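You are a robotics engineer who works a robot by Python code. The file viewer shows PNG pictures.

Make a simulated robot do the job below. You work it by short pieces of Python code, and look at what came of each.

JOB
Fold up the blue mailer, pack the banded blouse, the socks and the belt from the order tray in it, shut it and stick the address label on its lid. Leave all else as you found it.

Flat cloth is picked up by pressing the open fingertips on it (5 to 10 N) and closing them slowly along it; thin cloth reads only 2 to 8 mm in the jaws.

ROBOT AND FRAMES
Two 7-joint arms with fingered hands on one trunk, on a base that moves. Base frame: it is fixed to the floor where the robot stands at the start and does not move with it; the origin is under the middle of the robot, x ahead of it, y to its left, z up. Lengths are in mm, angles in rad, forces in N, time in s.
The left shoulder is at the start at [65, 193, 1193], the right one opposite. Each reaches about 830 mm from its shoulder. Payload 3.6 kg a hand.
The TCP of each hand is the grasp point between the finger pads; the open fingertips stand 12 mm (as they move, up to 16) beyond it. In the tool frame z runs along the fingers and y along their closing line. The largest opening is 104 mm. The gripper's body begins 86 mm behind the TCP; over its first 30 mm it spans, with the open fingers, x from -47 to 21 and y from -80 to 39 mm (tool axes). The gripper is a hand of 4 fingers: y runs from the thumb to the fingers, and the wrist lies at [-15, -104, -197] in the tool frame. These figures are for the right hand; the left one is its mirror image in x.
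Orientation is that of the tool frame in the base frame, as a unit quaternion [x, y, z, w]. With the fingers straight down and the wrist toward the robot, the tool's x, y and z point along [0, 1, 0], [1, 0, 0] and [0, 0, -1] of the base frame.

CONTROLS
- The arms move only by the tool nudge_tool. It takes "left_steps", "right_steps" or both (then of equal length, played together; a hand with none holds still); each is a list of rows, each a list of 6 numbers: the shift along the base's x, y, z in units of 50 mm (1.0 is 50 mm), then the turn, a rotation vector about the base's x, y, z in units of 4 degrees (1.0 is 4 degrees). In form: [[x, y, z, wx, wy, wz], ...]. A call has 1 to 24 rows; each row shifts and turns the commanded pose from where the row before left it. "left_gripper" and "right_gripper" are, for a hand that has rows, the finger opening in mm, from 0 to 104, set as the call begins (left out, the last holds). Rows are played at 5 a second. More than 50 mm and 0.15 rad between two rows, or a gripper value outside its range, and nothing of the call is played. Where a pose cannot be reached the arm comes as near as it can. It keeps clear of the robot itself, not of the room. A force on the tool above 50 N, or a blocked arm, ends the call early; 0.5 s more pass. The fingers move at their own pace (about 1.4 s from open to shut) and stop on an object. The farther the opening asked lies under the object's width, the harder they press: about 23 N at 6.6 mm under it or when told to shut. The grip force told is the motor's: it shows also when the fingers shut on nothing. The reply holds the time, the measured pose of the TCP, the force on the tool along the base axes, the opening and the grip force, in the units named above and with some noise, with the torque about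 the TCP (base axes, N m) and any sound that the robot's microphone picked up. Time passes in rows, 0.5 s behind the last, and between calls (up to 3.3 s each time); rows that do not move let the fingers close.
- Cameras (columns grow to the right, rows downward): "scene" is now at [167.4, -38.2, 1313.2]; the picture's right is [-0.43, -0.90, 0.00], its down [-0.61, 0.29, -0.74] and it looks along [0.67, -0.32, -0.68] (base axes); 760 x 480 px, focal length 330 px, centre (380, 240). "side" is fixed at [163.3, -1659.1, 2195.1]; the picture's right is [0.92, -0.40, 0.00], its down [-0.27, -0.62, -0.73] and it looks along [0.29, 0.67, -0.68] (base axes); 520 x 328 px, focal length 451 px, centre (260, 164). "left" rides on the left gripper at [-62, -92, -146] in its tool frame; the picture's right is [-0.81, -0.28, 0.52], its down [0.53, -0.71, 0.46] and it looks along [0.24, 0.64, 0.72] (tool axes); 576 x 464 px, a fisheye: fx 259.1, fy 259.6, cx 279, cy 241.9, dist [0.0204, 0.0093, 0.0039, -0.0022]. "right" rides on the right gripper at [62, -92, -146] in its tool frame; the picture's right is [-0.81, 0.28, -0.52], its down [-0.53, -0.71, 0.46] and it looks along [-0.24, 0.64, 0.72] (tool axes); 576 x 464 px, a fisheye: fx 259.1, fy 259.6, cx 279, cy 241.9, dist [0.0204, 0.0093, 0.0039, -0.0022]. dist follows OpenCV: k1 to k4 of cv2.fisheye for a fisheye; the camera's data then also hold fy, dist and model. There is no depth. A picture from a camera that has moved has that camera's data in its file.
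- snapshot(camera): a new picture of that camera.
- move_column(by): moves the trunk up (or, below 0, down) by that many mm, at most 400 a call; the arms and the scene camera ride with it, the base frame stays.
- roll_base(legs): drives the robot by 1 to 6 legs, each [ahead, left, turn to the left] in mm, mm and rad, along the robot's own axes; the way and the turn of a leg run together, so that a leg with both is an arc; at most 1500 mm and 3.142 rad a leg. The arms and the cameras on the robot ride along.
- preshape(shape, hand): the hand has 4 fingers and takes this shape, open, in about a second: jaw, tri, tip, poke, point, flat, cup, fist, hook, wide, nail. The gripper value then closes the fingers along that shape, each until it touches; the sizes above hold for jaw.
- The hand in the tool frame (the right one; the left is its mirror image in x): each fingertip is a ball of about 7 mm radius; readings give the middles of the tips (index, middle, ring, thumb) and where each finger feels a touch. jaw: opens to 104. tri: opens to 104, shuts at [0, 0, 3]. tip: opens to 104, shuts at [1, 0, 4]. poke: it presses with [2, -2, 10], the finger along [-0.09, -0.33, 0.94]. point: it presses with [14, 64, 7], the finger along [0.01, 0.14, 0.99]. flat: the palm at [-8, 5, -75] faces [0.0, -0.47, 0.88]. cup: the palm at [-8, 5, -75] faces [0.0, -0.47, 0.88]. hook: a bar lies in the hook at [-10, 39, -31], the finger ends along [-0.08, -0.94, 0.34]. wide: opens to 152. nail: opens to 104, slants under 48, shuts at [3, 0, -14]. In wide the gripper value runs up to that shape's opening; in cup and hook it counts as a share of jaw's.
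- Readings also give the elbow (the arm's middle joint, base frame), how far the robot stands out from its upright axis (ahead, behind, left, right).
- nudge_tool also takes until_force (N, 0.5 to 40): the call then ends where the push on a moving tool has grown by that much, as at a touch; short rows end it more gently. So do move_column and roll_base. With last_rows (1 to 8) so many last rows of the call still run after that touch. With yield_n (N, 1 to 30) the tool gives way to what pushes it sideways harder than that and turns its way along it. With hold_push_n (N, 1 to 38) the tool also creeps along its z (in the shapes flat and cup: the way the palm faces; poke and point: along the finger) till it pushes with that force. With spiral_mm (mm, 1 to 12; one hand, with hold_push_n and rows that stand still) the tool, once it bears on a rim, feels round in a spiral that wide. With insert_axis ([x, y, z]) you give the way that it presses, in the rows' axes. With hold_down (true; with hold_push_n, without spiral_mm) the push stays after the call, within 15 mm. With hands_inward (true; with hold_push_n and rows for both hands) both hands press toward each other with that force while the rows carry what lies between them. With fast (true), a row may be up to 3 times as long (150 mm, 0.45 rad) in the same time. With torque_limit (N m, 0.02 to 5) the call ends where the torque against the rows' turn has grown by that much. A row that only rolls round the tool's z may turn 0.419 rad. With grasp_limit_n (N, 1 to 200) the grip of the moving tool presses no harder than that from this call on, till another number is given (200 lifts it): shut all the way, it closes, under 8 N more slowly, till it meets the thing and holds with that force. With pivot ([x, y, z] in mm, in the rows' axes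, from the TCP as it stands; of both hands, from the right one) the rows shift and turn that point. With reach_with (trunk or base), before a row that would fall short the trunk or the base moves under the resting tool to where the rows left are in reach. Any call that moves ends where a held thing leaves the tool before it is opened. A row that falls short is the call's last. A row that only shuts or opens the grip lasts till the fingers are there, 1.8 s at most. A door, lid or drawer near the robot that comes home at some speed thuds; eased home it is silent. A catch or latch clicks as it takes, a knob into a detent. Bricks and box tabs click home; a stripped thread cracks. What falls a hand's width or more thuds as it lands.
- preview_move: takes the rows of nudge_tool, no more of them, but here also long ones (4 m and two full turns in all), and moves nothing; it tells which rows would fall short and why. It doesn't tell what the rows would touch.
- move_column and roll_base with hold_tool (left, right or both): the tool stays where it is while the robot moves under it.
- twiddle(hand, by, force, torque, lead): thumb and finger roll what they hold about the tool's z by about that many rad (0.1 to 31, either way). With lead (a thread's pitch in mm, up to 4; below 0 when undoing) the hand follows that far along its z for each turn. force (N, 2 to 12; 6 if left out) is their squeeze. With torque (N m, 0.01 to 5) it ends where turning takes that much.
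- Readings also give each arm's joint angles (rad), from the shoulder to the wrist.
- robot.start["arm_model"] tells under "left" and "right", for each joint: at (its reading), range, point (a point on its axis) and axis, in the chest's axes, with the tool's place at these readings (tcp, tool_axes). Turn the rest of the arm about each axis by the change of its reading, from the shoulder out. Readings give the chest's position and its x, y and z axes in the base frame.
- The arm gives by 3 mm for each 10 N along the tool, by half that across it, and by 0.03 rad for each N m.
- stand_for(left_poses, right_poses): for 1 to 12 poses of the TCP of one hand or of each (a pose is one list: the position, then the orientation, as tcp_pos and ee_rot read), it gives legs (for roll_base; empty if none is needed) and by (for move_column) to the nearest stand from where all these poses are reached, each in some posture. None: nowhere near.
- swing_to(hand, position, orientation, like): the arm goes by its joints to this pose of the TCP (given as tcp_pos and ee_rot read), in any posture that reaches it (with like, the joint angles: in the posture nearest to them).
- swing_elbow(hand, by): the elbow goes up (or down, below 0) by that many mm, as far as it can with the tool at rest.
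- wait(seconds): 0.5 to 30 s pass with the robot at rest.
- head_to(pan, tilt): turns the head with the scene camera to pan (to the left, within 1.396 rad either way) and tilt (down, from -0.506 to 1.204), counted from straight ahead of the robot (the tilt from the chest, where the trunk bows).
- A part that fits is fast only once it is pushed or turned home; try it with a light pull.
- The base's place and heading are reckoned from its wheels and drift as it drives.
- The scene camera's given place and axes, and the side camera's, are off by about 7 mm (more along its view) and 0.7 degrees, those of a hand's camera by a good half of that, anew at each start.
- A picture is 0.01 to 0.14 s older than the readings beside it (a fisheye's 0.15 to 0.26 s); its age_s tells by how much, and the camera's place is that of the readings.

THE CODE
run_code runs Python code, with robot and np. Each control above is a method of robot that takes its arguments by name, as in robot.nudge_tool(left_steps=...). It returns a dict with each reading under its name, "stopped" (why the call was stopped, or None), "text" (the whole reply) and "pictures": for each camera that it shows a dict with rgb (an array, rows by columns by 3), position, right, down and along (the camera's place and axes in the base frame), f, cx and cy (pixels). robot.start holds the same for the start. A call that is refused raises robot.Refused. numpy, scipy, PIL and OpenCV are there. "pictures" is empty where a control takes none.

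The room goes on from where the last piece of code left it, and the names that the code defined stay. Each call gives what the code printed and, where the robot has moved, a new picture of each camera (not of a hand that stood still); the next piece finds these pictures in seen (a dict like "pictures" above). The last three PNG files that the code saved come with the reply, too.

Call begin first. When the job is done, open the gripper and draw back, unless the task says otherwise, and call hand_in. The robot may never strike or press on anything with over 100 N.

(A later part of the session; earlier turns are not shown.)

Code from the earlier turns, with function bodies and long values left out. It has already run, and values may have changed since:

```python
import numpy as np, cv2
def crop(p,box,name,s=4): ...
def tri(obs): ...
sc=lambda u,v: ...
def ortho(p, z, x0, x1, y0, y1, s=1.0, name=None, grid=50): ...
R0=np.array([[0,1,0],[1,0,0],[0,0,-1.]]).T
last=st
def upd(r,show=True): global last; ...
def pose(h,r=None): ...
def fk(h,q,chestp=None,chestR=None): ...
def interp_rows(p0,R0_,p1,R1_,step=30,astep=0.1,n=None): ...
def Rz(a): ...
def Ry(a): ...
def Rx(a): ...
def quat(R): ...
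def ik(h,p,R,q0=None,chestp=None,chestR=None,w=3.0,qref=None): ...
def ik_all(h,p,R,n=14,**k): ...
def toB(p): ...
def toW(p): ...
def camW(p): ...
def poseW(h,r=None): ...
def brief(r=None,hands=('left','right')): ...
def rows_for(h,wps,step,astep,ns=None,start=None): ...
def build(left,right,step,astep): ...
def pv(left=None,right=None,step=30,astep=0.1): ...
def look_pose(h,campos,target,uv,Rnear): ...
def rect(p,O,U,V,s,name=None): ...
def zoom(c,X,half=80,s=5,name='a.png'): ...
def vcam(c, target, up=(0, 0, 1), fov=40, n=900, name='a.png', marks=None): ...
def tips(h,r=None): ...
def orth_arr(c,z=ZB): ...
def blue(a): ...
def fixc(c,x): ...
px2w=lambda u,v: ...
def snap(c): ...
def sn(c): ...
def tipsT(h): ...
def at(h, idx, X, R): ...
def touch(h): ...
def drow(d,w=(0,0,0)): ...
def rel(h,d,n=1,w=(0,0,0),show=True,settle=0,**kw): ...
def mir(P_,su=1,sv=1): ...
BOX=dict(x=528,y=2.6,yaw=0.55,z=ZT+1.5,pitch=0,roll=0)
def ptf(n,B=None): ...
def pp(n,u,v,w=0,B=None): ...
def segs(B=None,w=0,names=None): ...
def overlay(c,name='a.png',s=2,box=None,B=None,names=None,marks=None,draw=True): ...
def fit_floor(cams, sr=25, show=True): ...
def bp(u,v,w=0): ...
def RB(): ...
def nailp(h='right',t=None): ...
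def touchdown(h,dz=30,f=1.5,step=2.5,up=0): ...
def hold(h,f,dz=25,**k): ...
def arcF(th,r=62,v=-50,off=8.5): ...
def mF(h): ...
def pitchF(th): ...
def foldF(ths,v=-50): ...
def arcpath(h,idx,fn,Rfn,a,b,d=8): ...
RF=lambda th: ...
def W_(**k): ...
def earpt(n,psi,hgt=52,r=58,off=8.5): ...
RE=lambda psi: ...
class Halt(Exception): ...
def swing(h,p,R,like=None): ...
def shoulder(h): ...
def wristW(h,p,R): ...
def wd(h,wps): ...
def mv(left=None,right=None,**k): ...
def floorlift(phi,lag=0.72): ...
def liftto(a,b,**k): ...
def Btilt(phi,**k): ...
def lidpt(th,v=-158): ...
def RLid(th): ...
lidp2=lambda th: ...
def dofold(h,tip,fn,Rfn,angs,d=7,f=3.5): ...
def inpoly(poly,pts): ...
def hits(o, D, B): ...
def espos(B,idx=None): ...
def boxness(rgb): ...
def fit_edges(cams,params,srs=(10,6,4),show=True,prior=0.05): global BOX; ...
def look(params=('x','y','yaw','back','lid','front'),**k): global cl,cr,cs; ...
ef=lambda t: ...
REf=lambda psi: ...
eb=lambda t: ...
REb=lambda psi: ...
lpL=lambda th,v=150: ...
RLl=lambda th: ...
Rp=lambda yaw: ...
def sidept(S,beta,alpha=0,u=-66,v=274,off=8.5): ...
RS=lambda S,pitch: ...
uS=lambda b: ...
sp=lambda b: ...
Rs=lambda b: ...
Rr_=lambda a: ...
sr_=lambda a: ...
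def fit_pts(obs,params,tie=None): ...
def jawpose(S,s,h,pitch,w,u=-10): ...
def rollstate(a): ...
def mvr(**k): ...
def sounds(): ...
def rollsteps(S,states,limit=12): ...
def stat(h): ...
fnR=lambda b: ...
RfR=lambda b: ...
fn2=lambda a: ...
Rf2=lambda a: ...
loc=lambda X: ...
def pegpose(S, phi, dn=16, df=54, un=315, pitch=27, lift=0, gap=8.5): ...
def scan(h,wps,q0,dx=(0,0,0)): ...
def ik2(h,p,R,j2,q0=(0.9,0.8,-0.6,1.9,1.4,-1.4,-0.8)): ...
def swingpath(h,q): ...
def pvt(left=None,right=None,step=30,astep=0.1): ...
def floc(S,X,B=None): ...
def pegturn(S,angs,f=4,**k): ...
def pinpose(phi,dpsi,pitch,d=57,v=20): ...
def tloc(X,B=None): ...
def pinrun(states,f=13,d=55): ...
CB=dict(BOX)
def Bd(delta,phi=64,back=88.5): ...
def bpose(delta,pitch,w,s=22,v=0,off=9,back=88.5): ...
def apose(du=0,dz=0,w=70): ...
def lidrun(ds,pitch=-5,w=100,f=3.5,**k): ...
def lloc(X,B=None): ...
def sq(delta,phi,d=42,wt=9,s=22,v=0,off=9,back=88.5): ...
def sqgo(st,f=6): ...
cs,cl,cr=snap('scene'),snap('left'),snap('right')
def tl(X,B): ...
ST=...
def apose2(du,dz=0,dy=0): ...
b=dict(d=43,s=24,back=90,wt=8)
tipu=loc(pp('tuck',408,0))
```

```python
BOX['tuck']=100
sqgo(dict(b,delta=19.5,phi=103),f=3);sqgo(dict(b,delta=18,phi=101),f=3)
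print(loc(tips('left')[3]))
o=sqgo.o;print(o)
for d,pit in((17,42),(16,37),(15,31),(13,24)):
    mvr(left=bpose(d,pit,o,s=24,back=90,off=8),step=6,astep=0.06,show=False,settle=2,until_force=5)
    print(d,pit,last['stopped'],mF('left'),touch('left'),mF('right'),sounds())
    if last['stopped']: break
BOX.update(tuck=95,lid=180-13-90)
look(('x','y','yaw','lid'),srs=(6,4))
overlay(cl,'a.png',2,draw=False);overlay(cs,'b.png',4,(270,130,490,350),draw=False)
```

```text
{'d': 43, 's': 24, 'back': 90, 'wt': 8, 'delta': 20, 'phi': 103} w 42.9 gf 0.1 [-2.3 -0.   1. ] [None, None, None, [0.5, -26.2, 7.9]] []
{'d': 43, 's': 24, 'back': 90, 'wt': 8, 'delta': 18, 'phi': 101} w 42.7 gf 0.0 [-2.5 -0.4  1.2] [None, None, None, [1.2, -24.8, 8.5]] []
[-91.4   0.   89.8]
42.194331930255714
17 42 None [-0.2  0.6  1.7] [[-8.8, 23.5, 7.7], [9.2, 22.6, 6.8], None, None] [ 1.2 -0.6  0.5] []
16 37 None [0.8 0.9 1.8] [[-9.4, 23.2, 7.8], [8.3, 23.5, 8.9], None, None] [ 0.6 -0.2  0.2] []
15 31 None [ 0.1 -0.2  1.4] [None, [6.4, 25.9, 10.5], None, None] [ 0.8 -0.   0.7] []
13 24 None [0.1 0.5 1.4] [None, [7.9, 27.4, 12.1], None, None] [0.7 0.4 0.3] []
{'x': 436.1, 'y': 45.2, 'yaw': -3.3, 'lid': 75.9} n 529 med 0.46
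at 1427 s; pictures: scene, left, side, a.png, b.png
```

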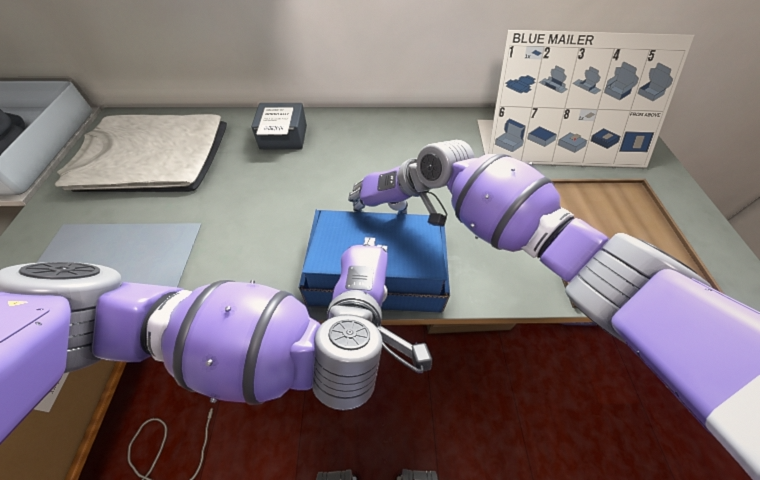

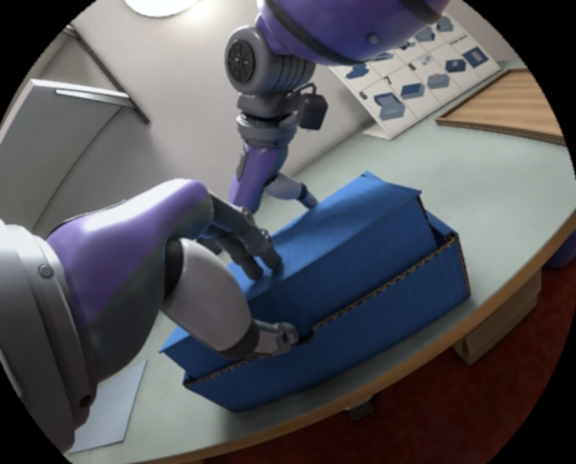

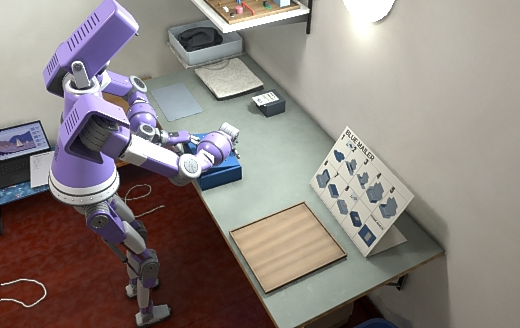

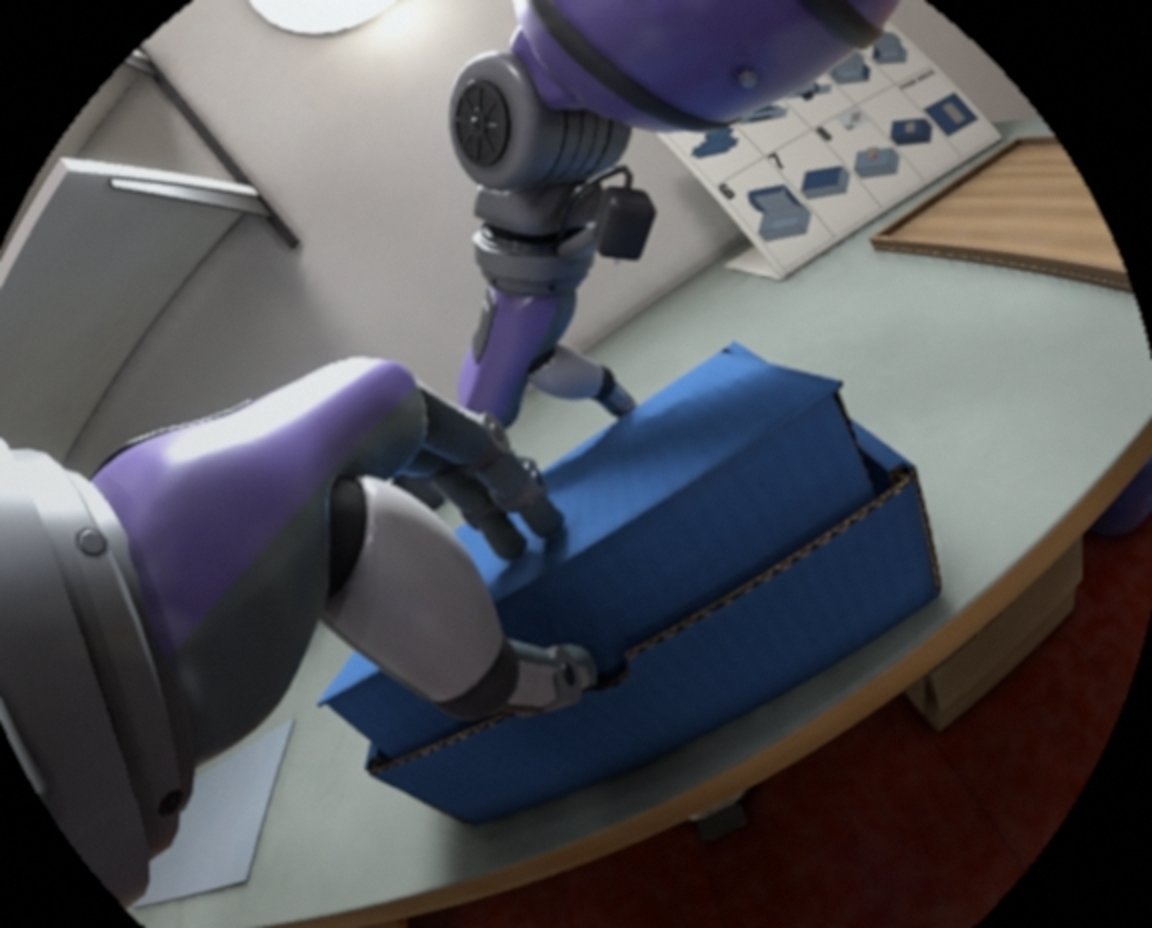

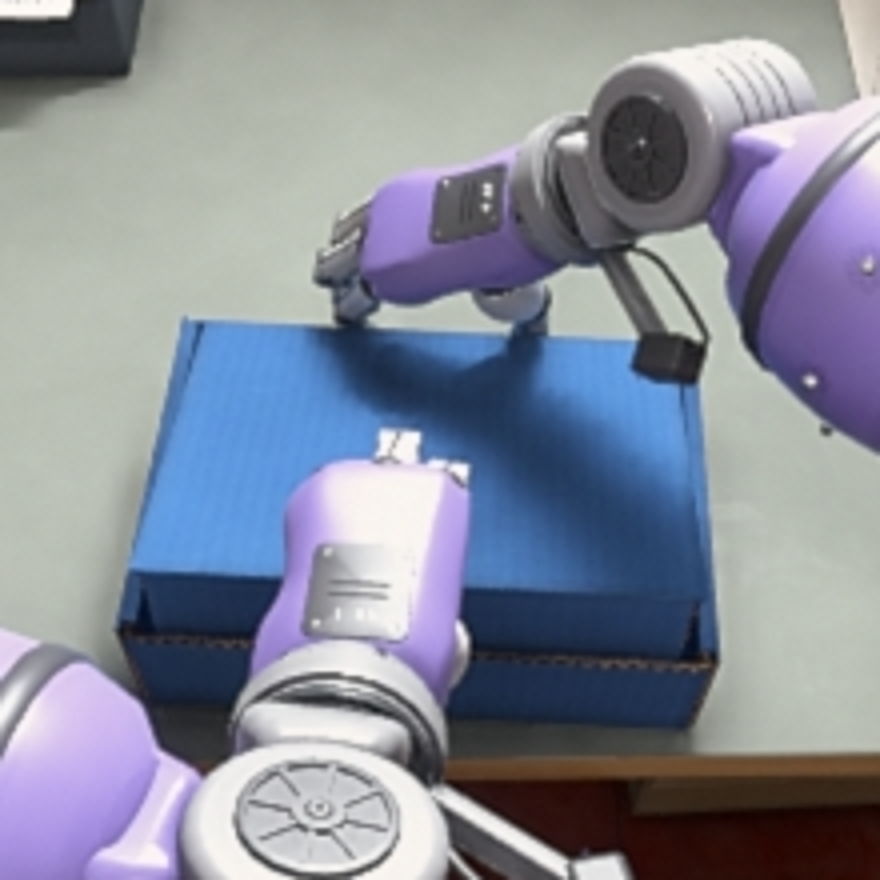

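```python
for d,pit in((10,18),(7,13),(4,9),(2,6),(0,5),(-1,5),(-2,5),(-3,5)):
    mvr(left=bpose(d,pit,o,s=24,back=90,off=8),step=4,astep=0.06,show=False,settle=3,until_force=4)
    print(d,pit,last['stopped'],mF('left'),touch('left'),mF('right'),sounds(),loc(tips('left')[1]))
    if last['stopped'] or mF('left')[2]>6: break
BOX.update(tuck=88,lid=90)
look(('x','y','yaw','lid'),srs=(6,4))
overlay(cl,'a.png',2,draw=False);overlay(cs,'b.png',4,(270,130,490,350),draw=False)
```

```text
10 18 None [0.7 0.3 1.4] [None, [5.7, 27.4, 12.2], None, None] [0.9 0.1 0.4] [] [-58.8   8.  112.1]
7 13 None [ 0.2 -0.4  1.3] [None, [10.7, 26.8, 12.2], None, None] [ 1.  -0.5  0.4] [] [-60.9  10.  102.3]
4 9 None [-0.2 -0.   1.1] [None, [12.3, 26.9, 11.7], None, None] [0.4 0.1 0.4] [] [-57.2   7.7  97. ]
2 6 None [ 0.3 -0.4  0.9] [None, [10.6, 27.3, 11.8], None, None] [ 0.5 -0.   0.2] [] [-60.6   8.5  90.1]
0 5 None [-0.1  0.1  1.1] [None, [11.9, 26.4, 12.2], None, None] [0.9 0.2 0.1] [] [-61.2   9.9  85.8]
-1 5 None [-0.  -0.2  0.3] None [0.8 0.2 0.2] [] [-59.8   9.7  82.5]
Traceback (most recent call last):
  File "code201", line 2, in <module>
    mvr(left=bpose(d,pit,o,s=24,back=90,off=8),step=4,astep=0.06,show=False,settle=3,until_force=4)
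    ~~~^^^^^^^^^^^^^^^^^^^^^^^^^^^^^^^^^^^^^^^^^^^^^^^^^^^^^^^^^^^^^^^^^^^^^^^^^^^^^^^^^^^^^^^^^^^^
  File "code79", line 7, in mvr
    if 'held thing' not in r['stopped']: brief(r);raise Halt('stop')
                                         ~~~~~^^^
  File "code8", line 21, in brief
    known=set(k.split(':')[0] for k in st['text'].split('\n'))
                                       ~~^^^^^^^^
KeyError: 'text'
at 1437 s; pictures: scene, left, side
```

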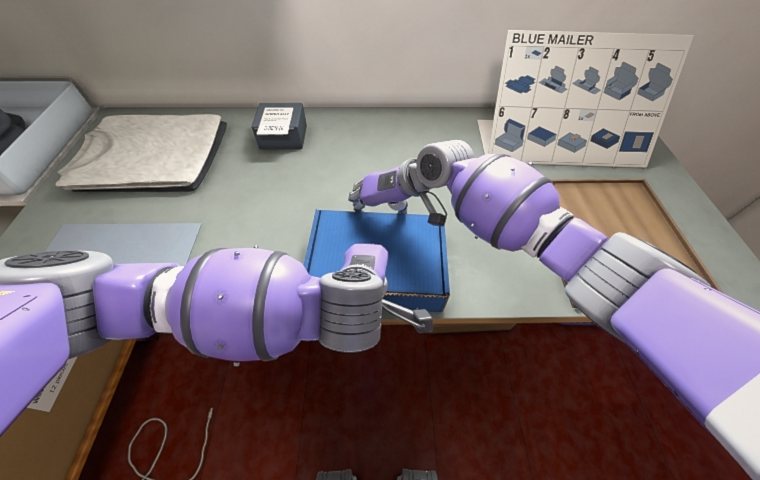

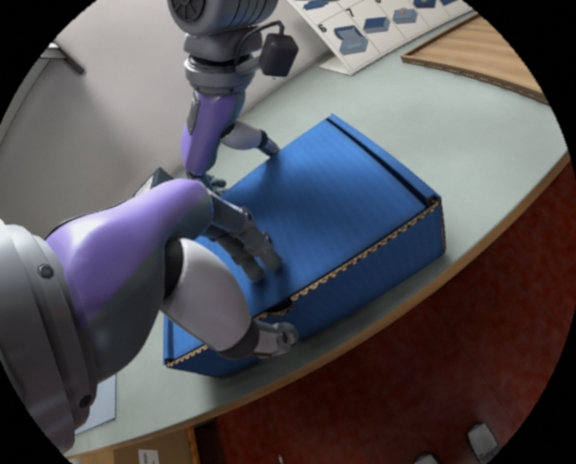

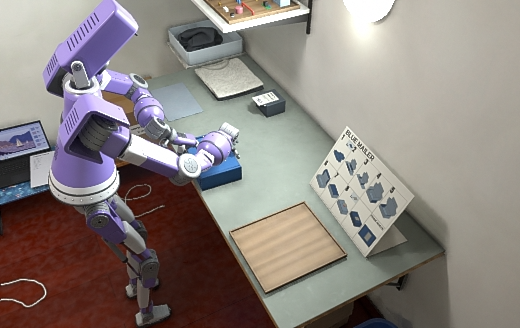

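```python
st=robot.start
print(last['stopped'],sounds(),touch('left'),last['left_wrist_force'],loc(tips('left')[1]))
upd(robot.wait(seconds=3),False);print(mF('left'),touch('left'))
p,R=poseW('left')
for dz in (2,5,10,25):
    mv(left=(p+[0,0,dz],R),step=4,settle=3,show=False);print(dz,mF('left'),touch('left'))
upd(robot.wait(seconds=3),False)
BOX.update(tuck=88,lid=90)
look(('x','y','yaw','back','lid'),srs=(6,4))
overlay(cl,'a.png',2,draw=False);overlay(cr,'c.png',2,draw=False);overlay(cs,'b.png',4,(270,130,490,350),draw=False)
```

```text
stopped in row 4 (left hand): the force on the tool changed by as much as was asked; the commanded pose now lies on the row's line, as far along as the tool got [] [[-13.1, 29.0, 11.6], [12.4, 27.0, 12.1], None, None] [-1.0, 1.0, 2.1] [-58.5   9.   82.3]
[-0.3  0.3  1.6] [None, [13.3, 27.3, 12.0], None, None]
2 [-0.4 -0.1  0. ] None
5 [ 0.  -0.1  0.1] None
10 [-0.1  0.  -0.2] None
25 [ 0.4  0.2 -0.1] None
{'x': 434.0, 'y': 44.3, 'yaw': -2.8, 'back': 87.8, 'lid': 93.2} n 419 med 0.9
at 1448 s; pictures: scene, left, side, a.png, c.png, b.png
```

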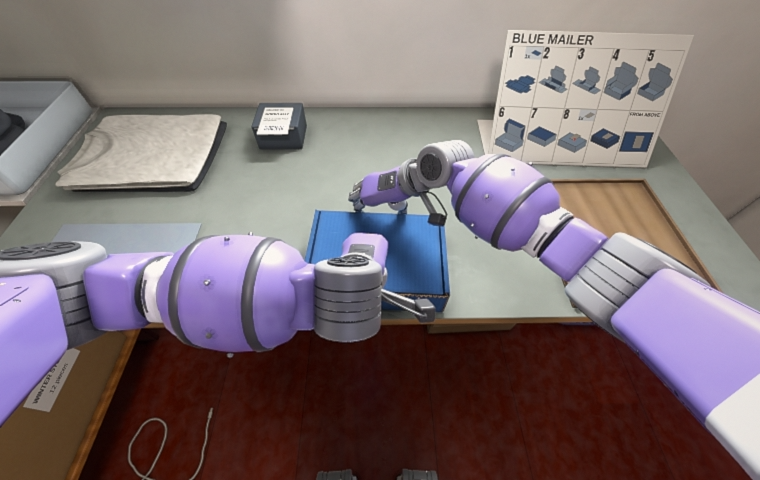

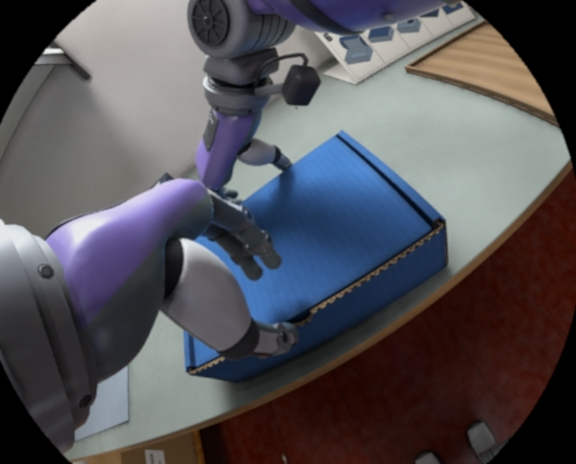

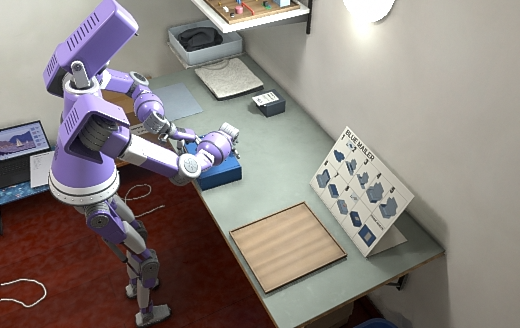

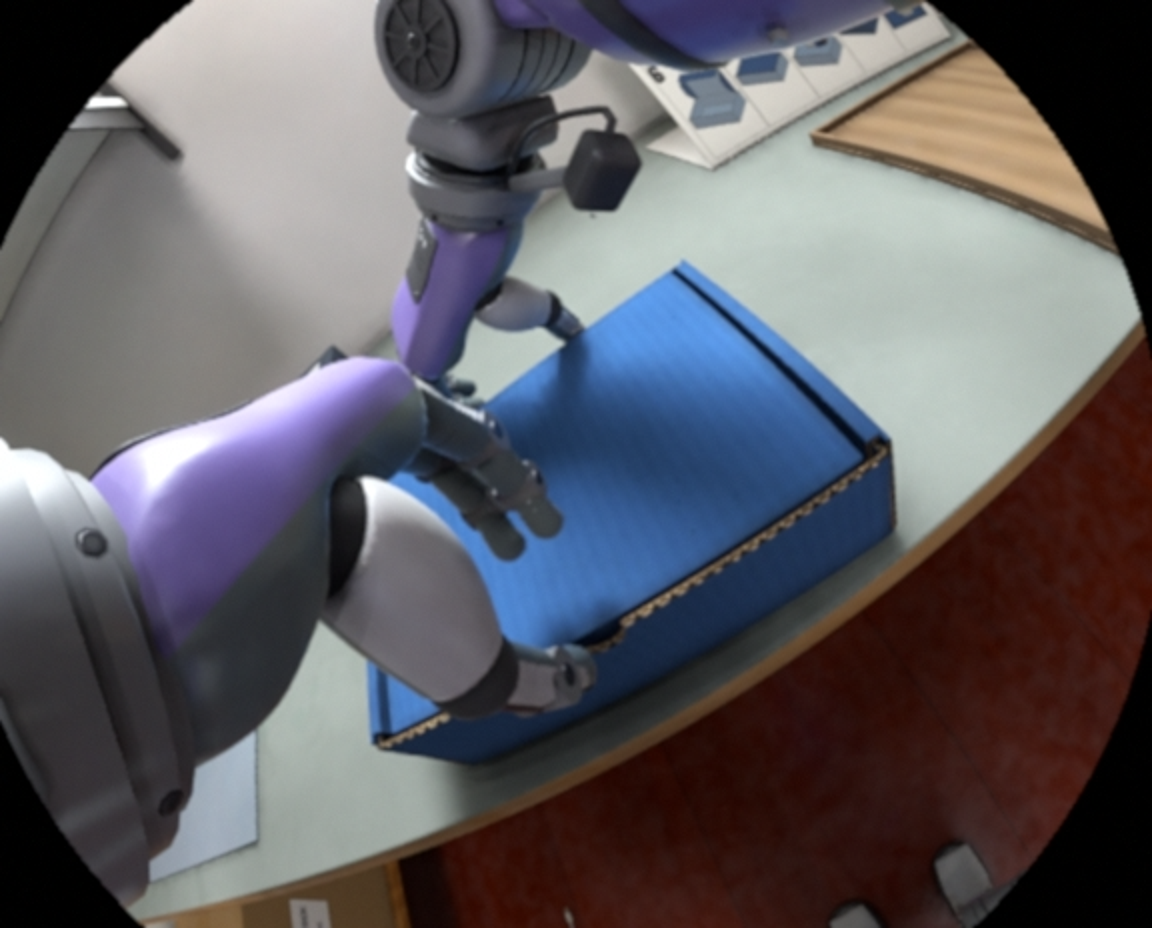

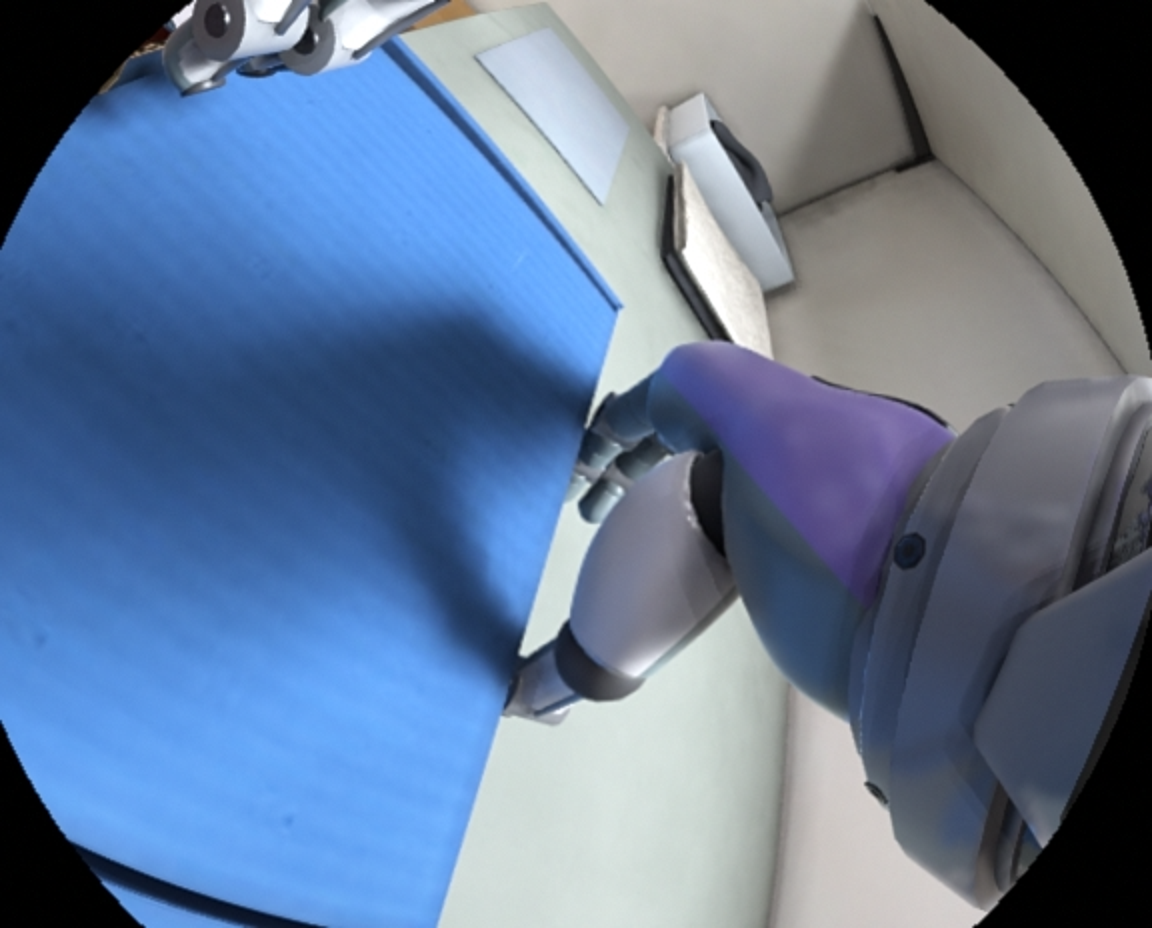

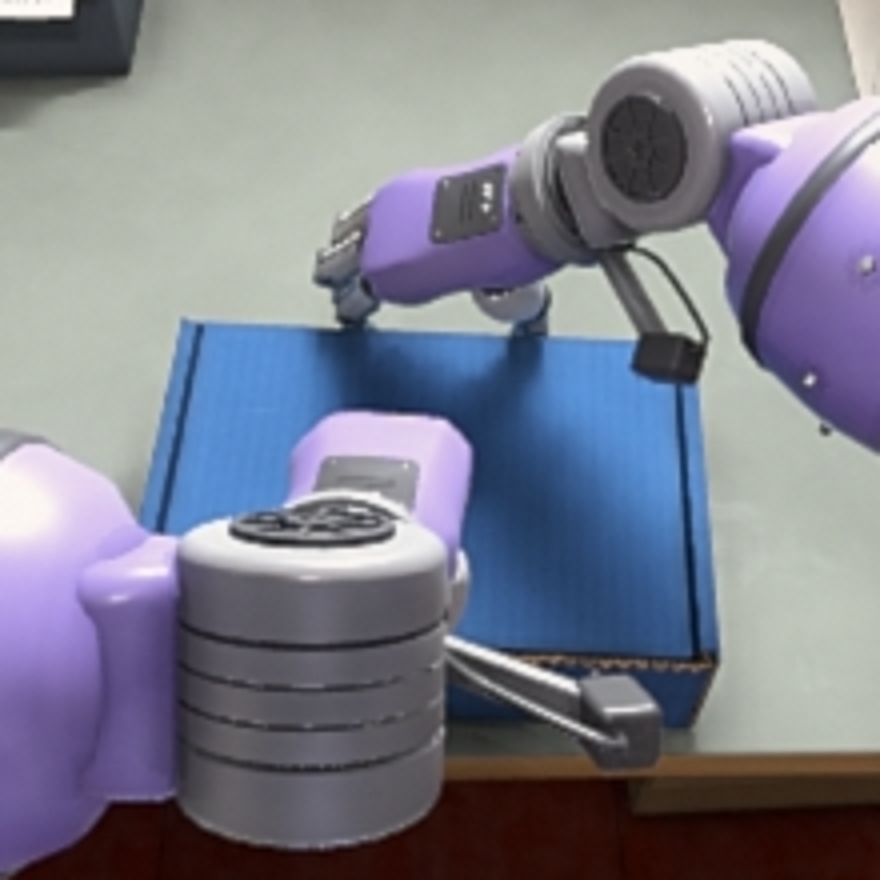

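```python
p,R=poseW('right')
mv(right=[(p+RB()@[15,0,0],R),(p+RB()@[20,0,70],R),(np.array([540,-150,990.]),R)],step=20,show=False,until_force=4)
p,R=poseW('left')
mv(left=[(p+[0,0,50],R),(np.array([440,260,1060.]),Rz(-30)@Ry(-8)@R0)],step=25,show=False,until_force=4,settle=2)
look(('x','y','yaw','back','lid'),srs=(6,4))
overlay(cs,'b.png',4,(270,130,490,350))
crop(cs,(480,20,710,180),'a.png',6)
crop(cs,(230,85,330,165),'c.png',10)
```

```text
{'x': 436.0, 'y': 45.1, 'yaw': -2.8, 'back': 91.4, 'lid': 84.9} n 716 med 0.43
at 1471 s; pictures: scene, right, left, side, b.png, a.png, c.png
```

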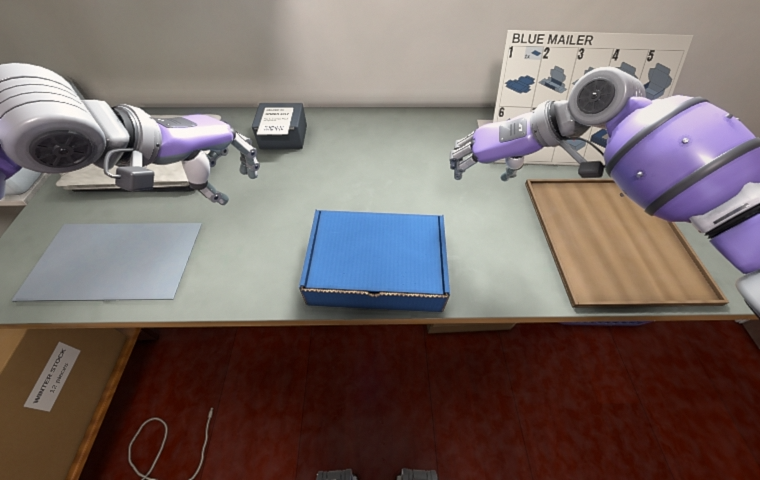

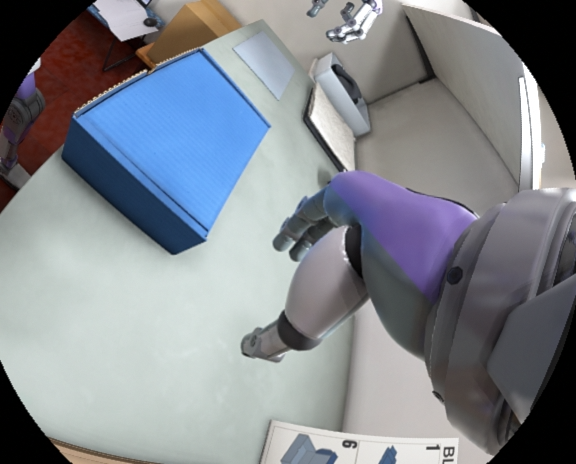

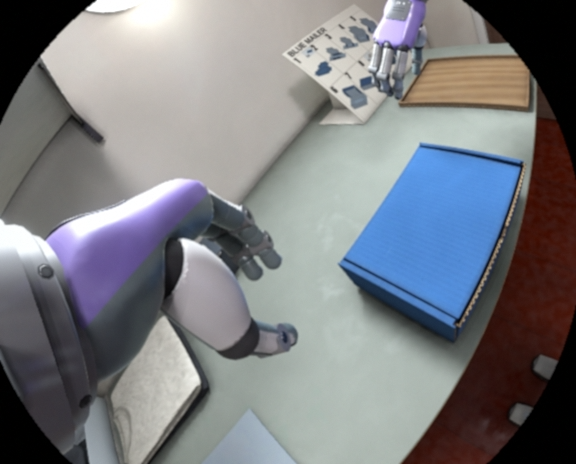

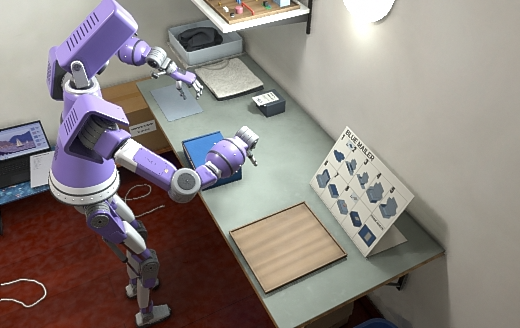

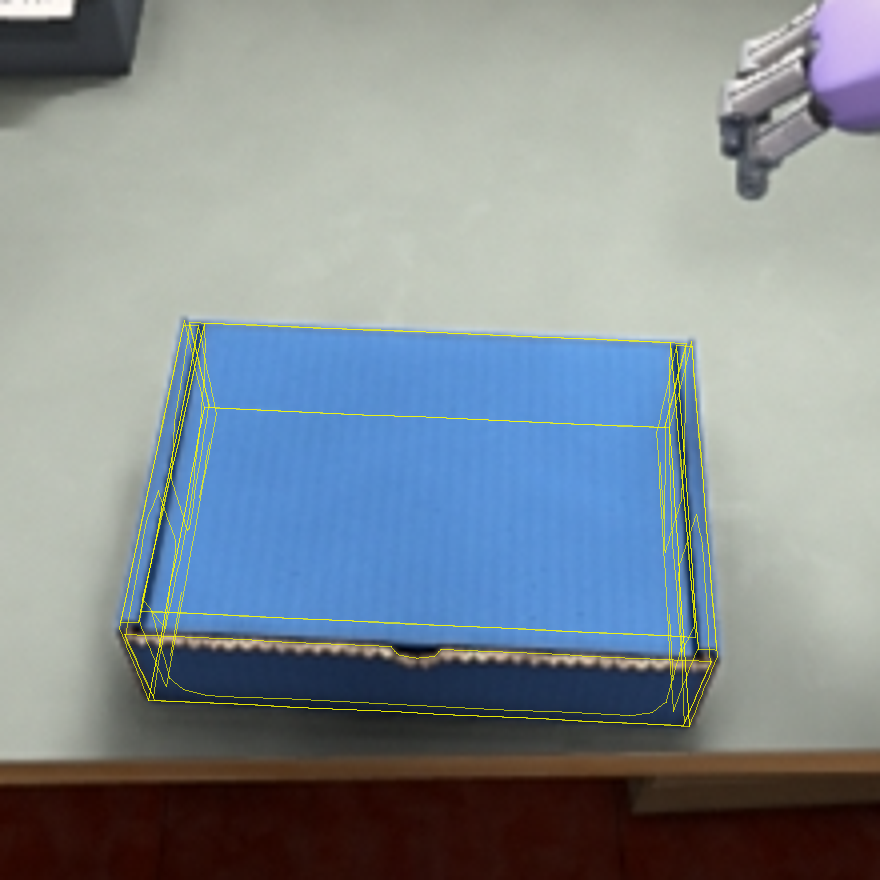

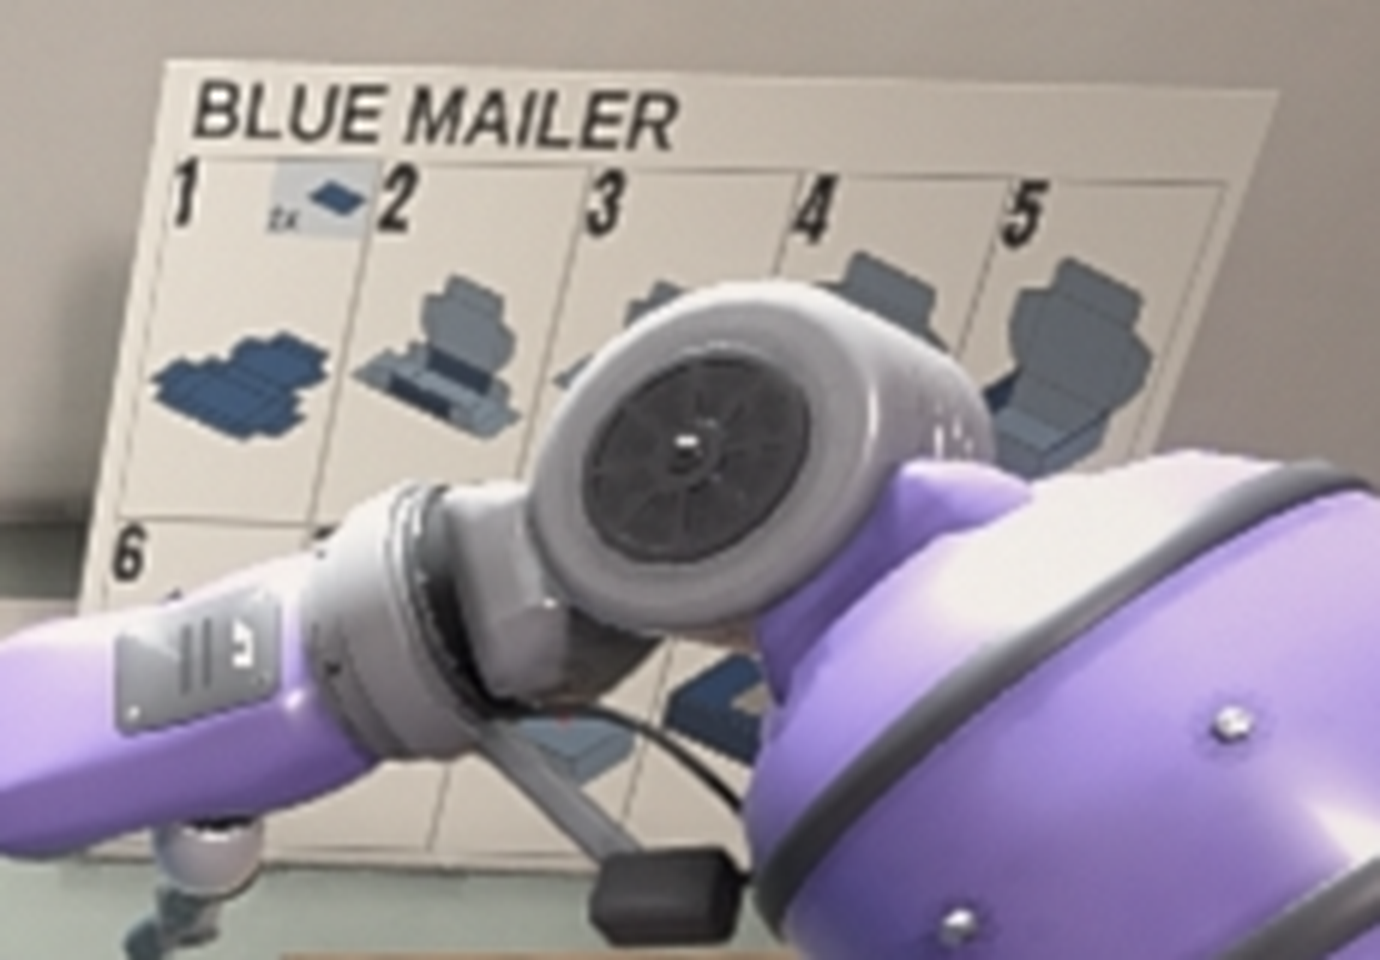

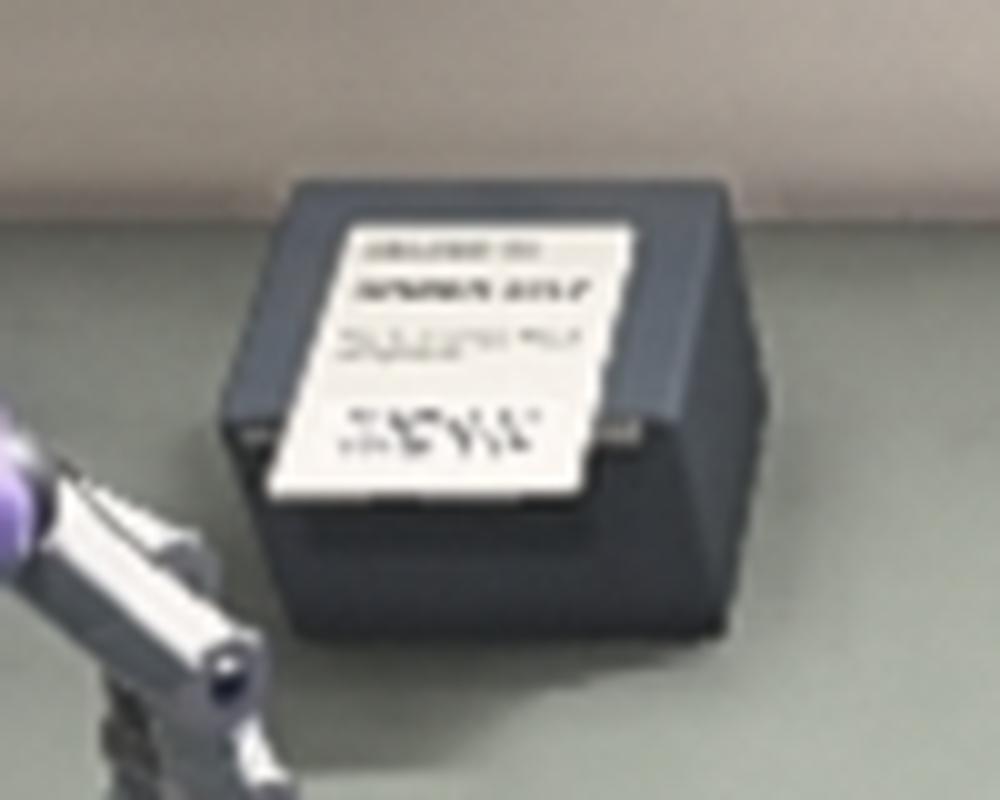

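```python
BOX.update(back=90,lid=91,tuck=88)
wr=look_pose('right',np.array([520,-460,1010.]),[790,-570,880],(190,200),Rz(-5)@Ry(-45)@R0)
wl_=look_pose('left',np.array([540,260,1020.]),[830,310,890],(390,200),Rz(0)@Ry(-45)@R0)
print(wr,wl_)
wayr=[(np.array([520,-280,1000.]),Rz(45)@Ry(-25)@R0),wr]
print(wd('right',wayr),wd('left',[wl_]))
pv(right=wayr,step=25,astep=0.12);pv(left=[wl_],step=25,astep=0.12)
```

```text
(array([ 621.1, -592.4,  934.2]), array([[ 0.4,  0.8,  0.4],
       [ 0.9, -0.3, -0.3],
       [-0.1,  0.5, -0.9]])) (array([663.2, 378.7, 953.3]), array([[-0.3,  0.8,  0.5],
       [ 0.9,  0.2,  0.3],
       [ 0.1,  0.5, -0.8]]))
[506. 623.] [537.]
right hand would fall short: row 20, 21 (row 20: the arm is stretched; short by 7.0 mm and 0.017 rad; the last pose is in reach with the trunk moved by -100.0 mm; with reach_with the robot looks for a place from which the rows are in reach)
every row is in reach
at 1471 s; pictures: scene, side
```

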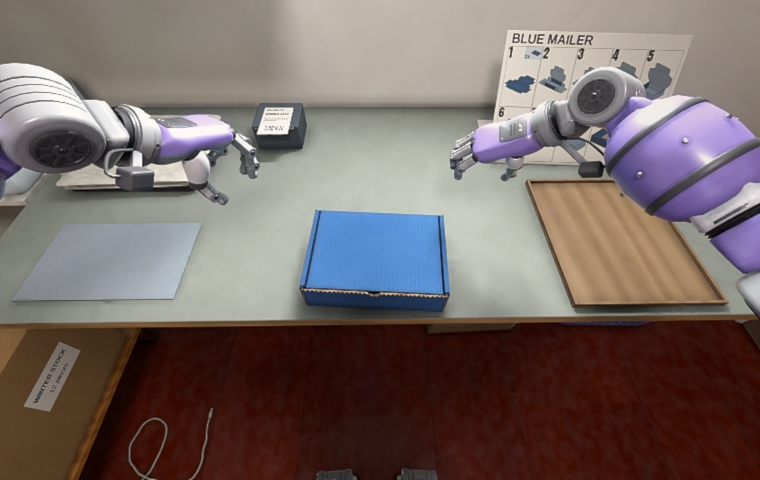

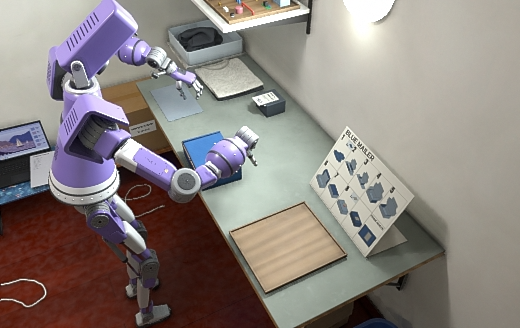

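```python
wr=look_pose('right',np.array([480,-400,1030.]),[790,-570,880],(190,200),Rz(-5)@Ry(-45)@R0)
wayr=[(np.array([520,-280,1000.]),Rz(45)@Ry(-25)@R0),wr]
print(wd('right',wayr));pvt(right=wayr,step=25,astep=0.12)
mv(right=wayr,step=25,astep=0.12,settle=2,show=False,rg=20)
mv(left=[wl_],step=25,astep=0.12,settle=3,show=False)
cs,cl,cr=snap('scene'),snap('left'),snap('right')
crs=[snap('right') for i in range(6)]
cr['rgb']=np.mean([c['rgb'] for c in crs],0).astype(np.uint8)
qc=vcam(cr,[800,-540,890],fov=42,n=1200,name='a.png')
ql1=vcam(cl,[840,315,880],fov=42,n=1000,name='b.png')
print(last['left_elbow'])
```

```text
[506. 544.]
[301.8, 136.0, 1144.0]
at 1479 s; pictures: scene, right, left, side, a.png, b.png
```

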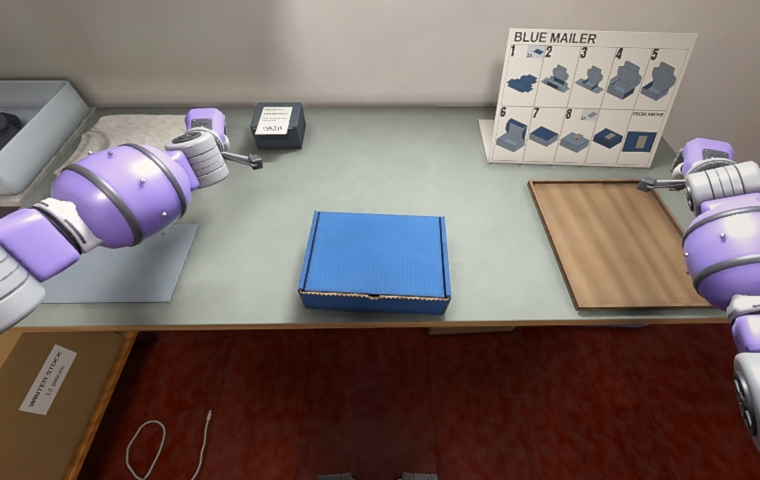

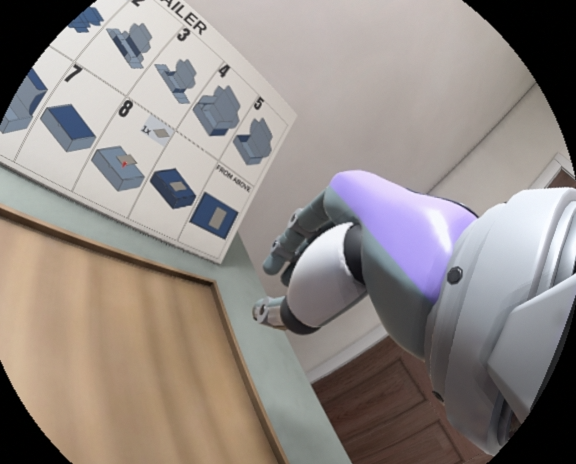

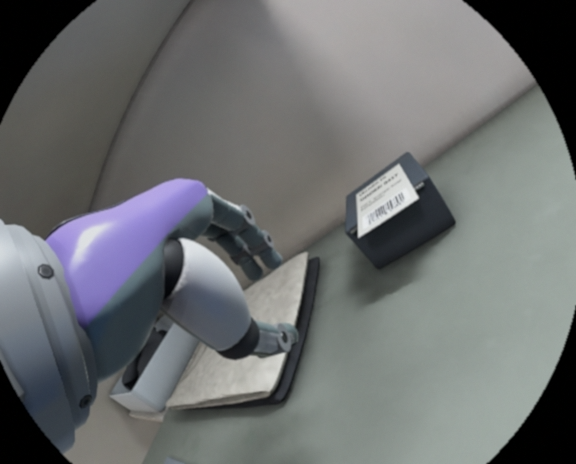

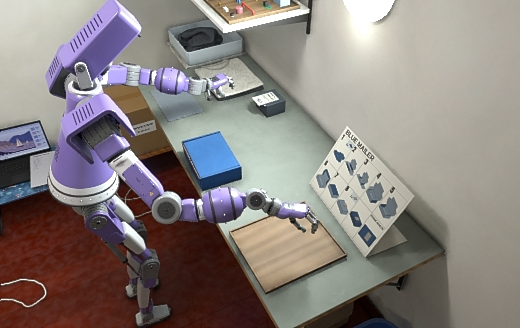

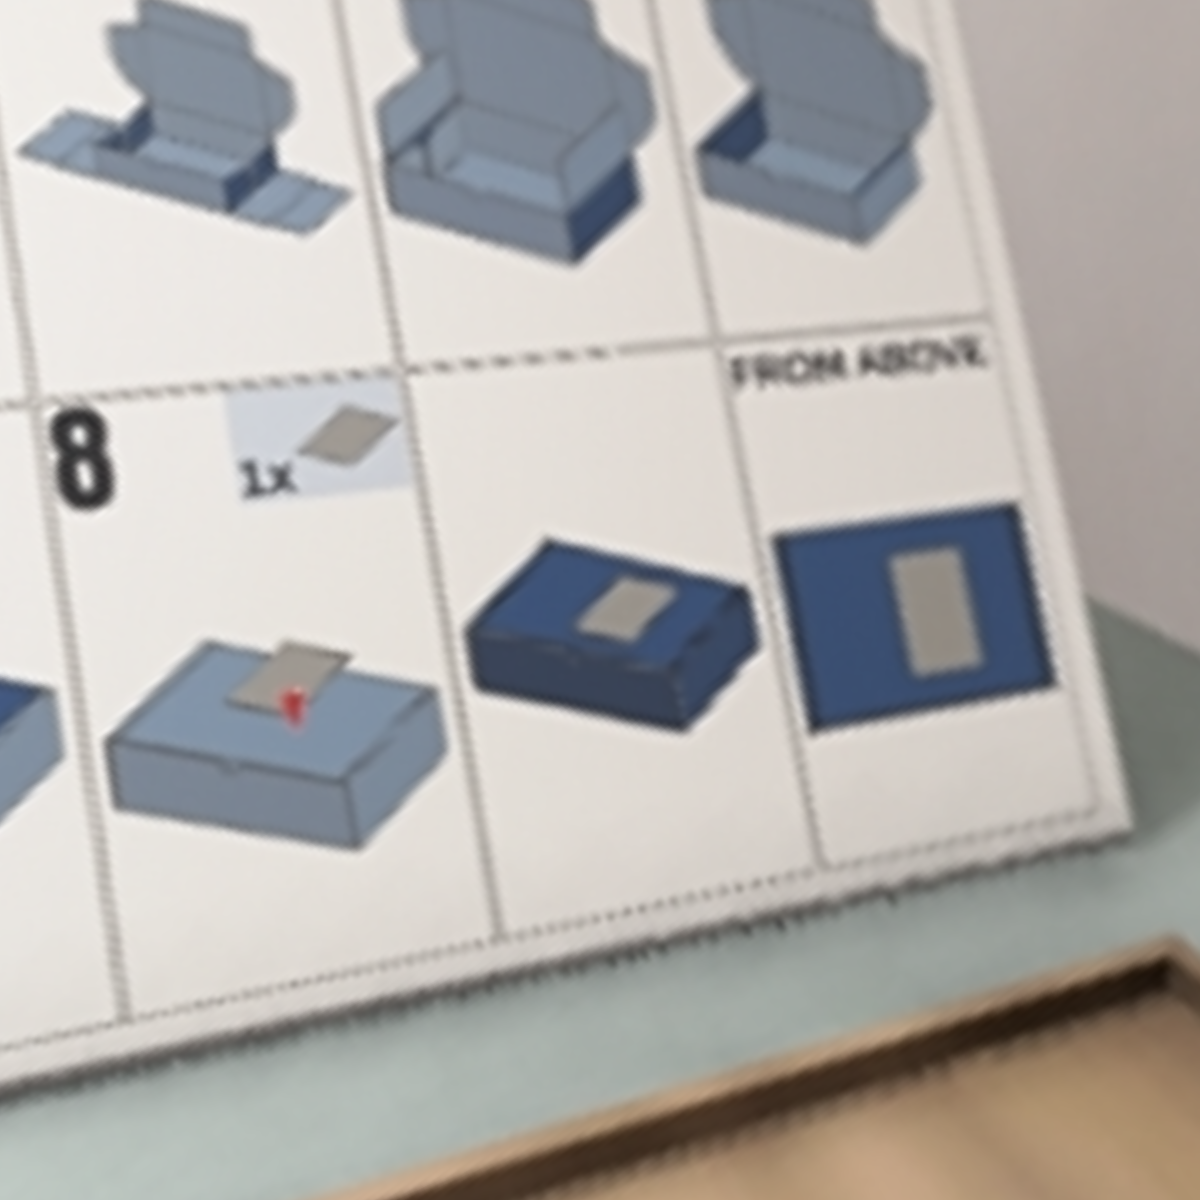

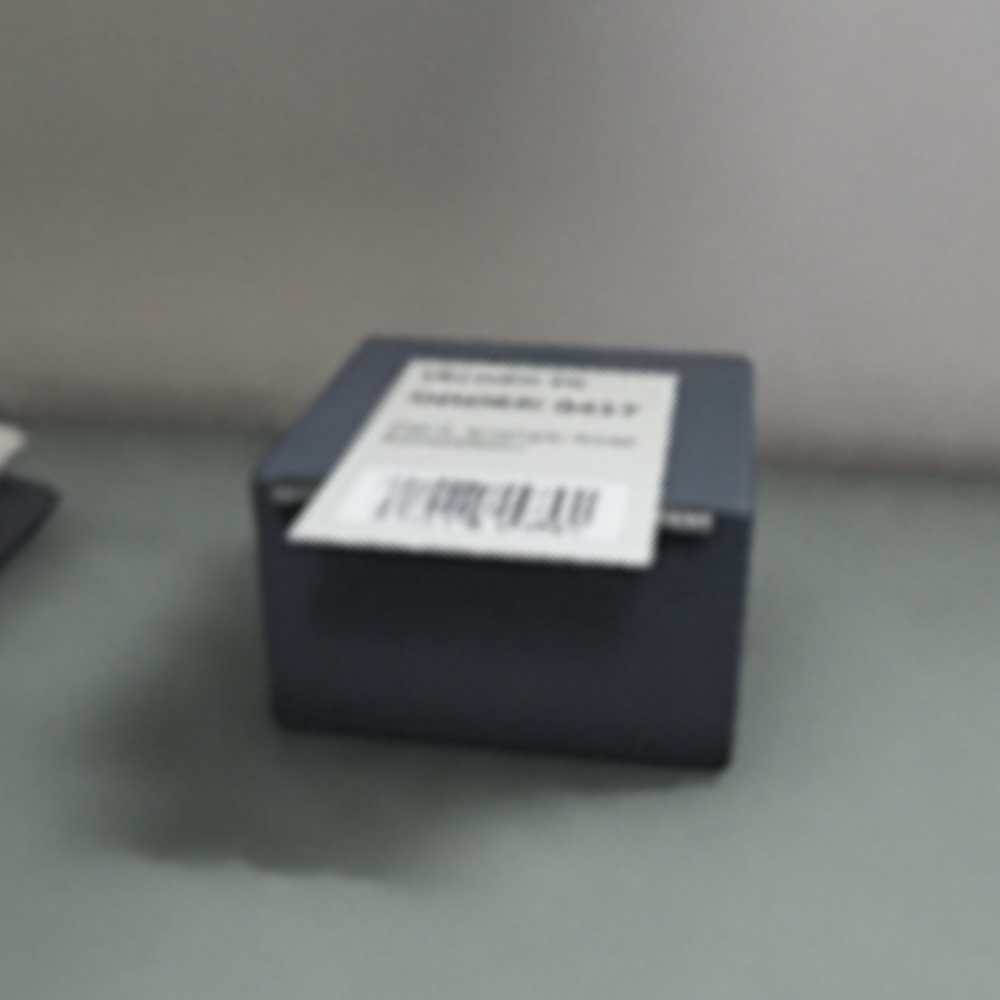

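```python
Hh=cv2.getPerspectiveTransform(np.float32([[773,535],[1017,502],[1057,685],[812,733]]),np.float32([[91,133],[91,-133],[-91,-133],[-91,133]]))
L=cv2.perspectiveTransform(np.float32([[[889,553],[961,545],[987,667],[912,679]]]),Hh)[0];print(L,L.mean(0))
cs1=cs
qs=vcam(cs,[840,315,880],fov=14,n=1000,name='a.png')
w2=look_pose('left',np.array([600,110,1010.]),[830,310,890],(400,200),Rz(35)@Ry(-45)@R0)
print(w2,wd('left',[w2]));pv(left=[w2],step=25,astep=0.12)
wpark=(np.array([380,-300,1000.]),Rz(30)@Ry(-25)@R0)
mv(right=[wpark],step=25,astep=0.12,show=False)
```

```text
[[ 59.4  18.8]
 [ 57.  -60.1]
 [-61.7 -60.1]
 [-60.   22. ]] [ -1.3 -19.8]
(array([641.1, 279.3, 951.7]), array([[-0.8,  0.6,  0.3],
       [ 0.6,  0.6,  0.5],
       [ 0.1,  0.6, -0.8]])) [571.]
every row is in reach
at 1483 s; pictures: scene, right, side, a.png
```

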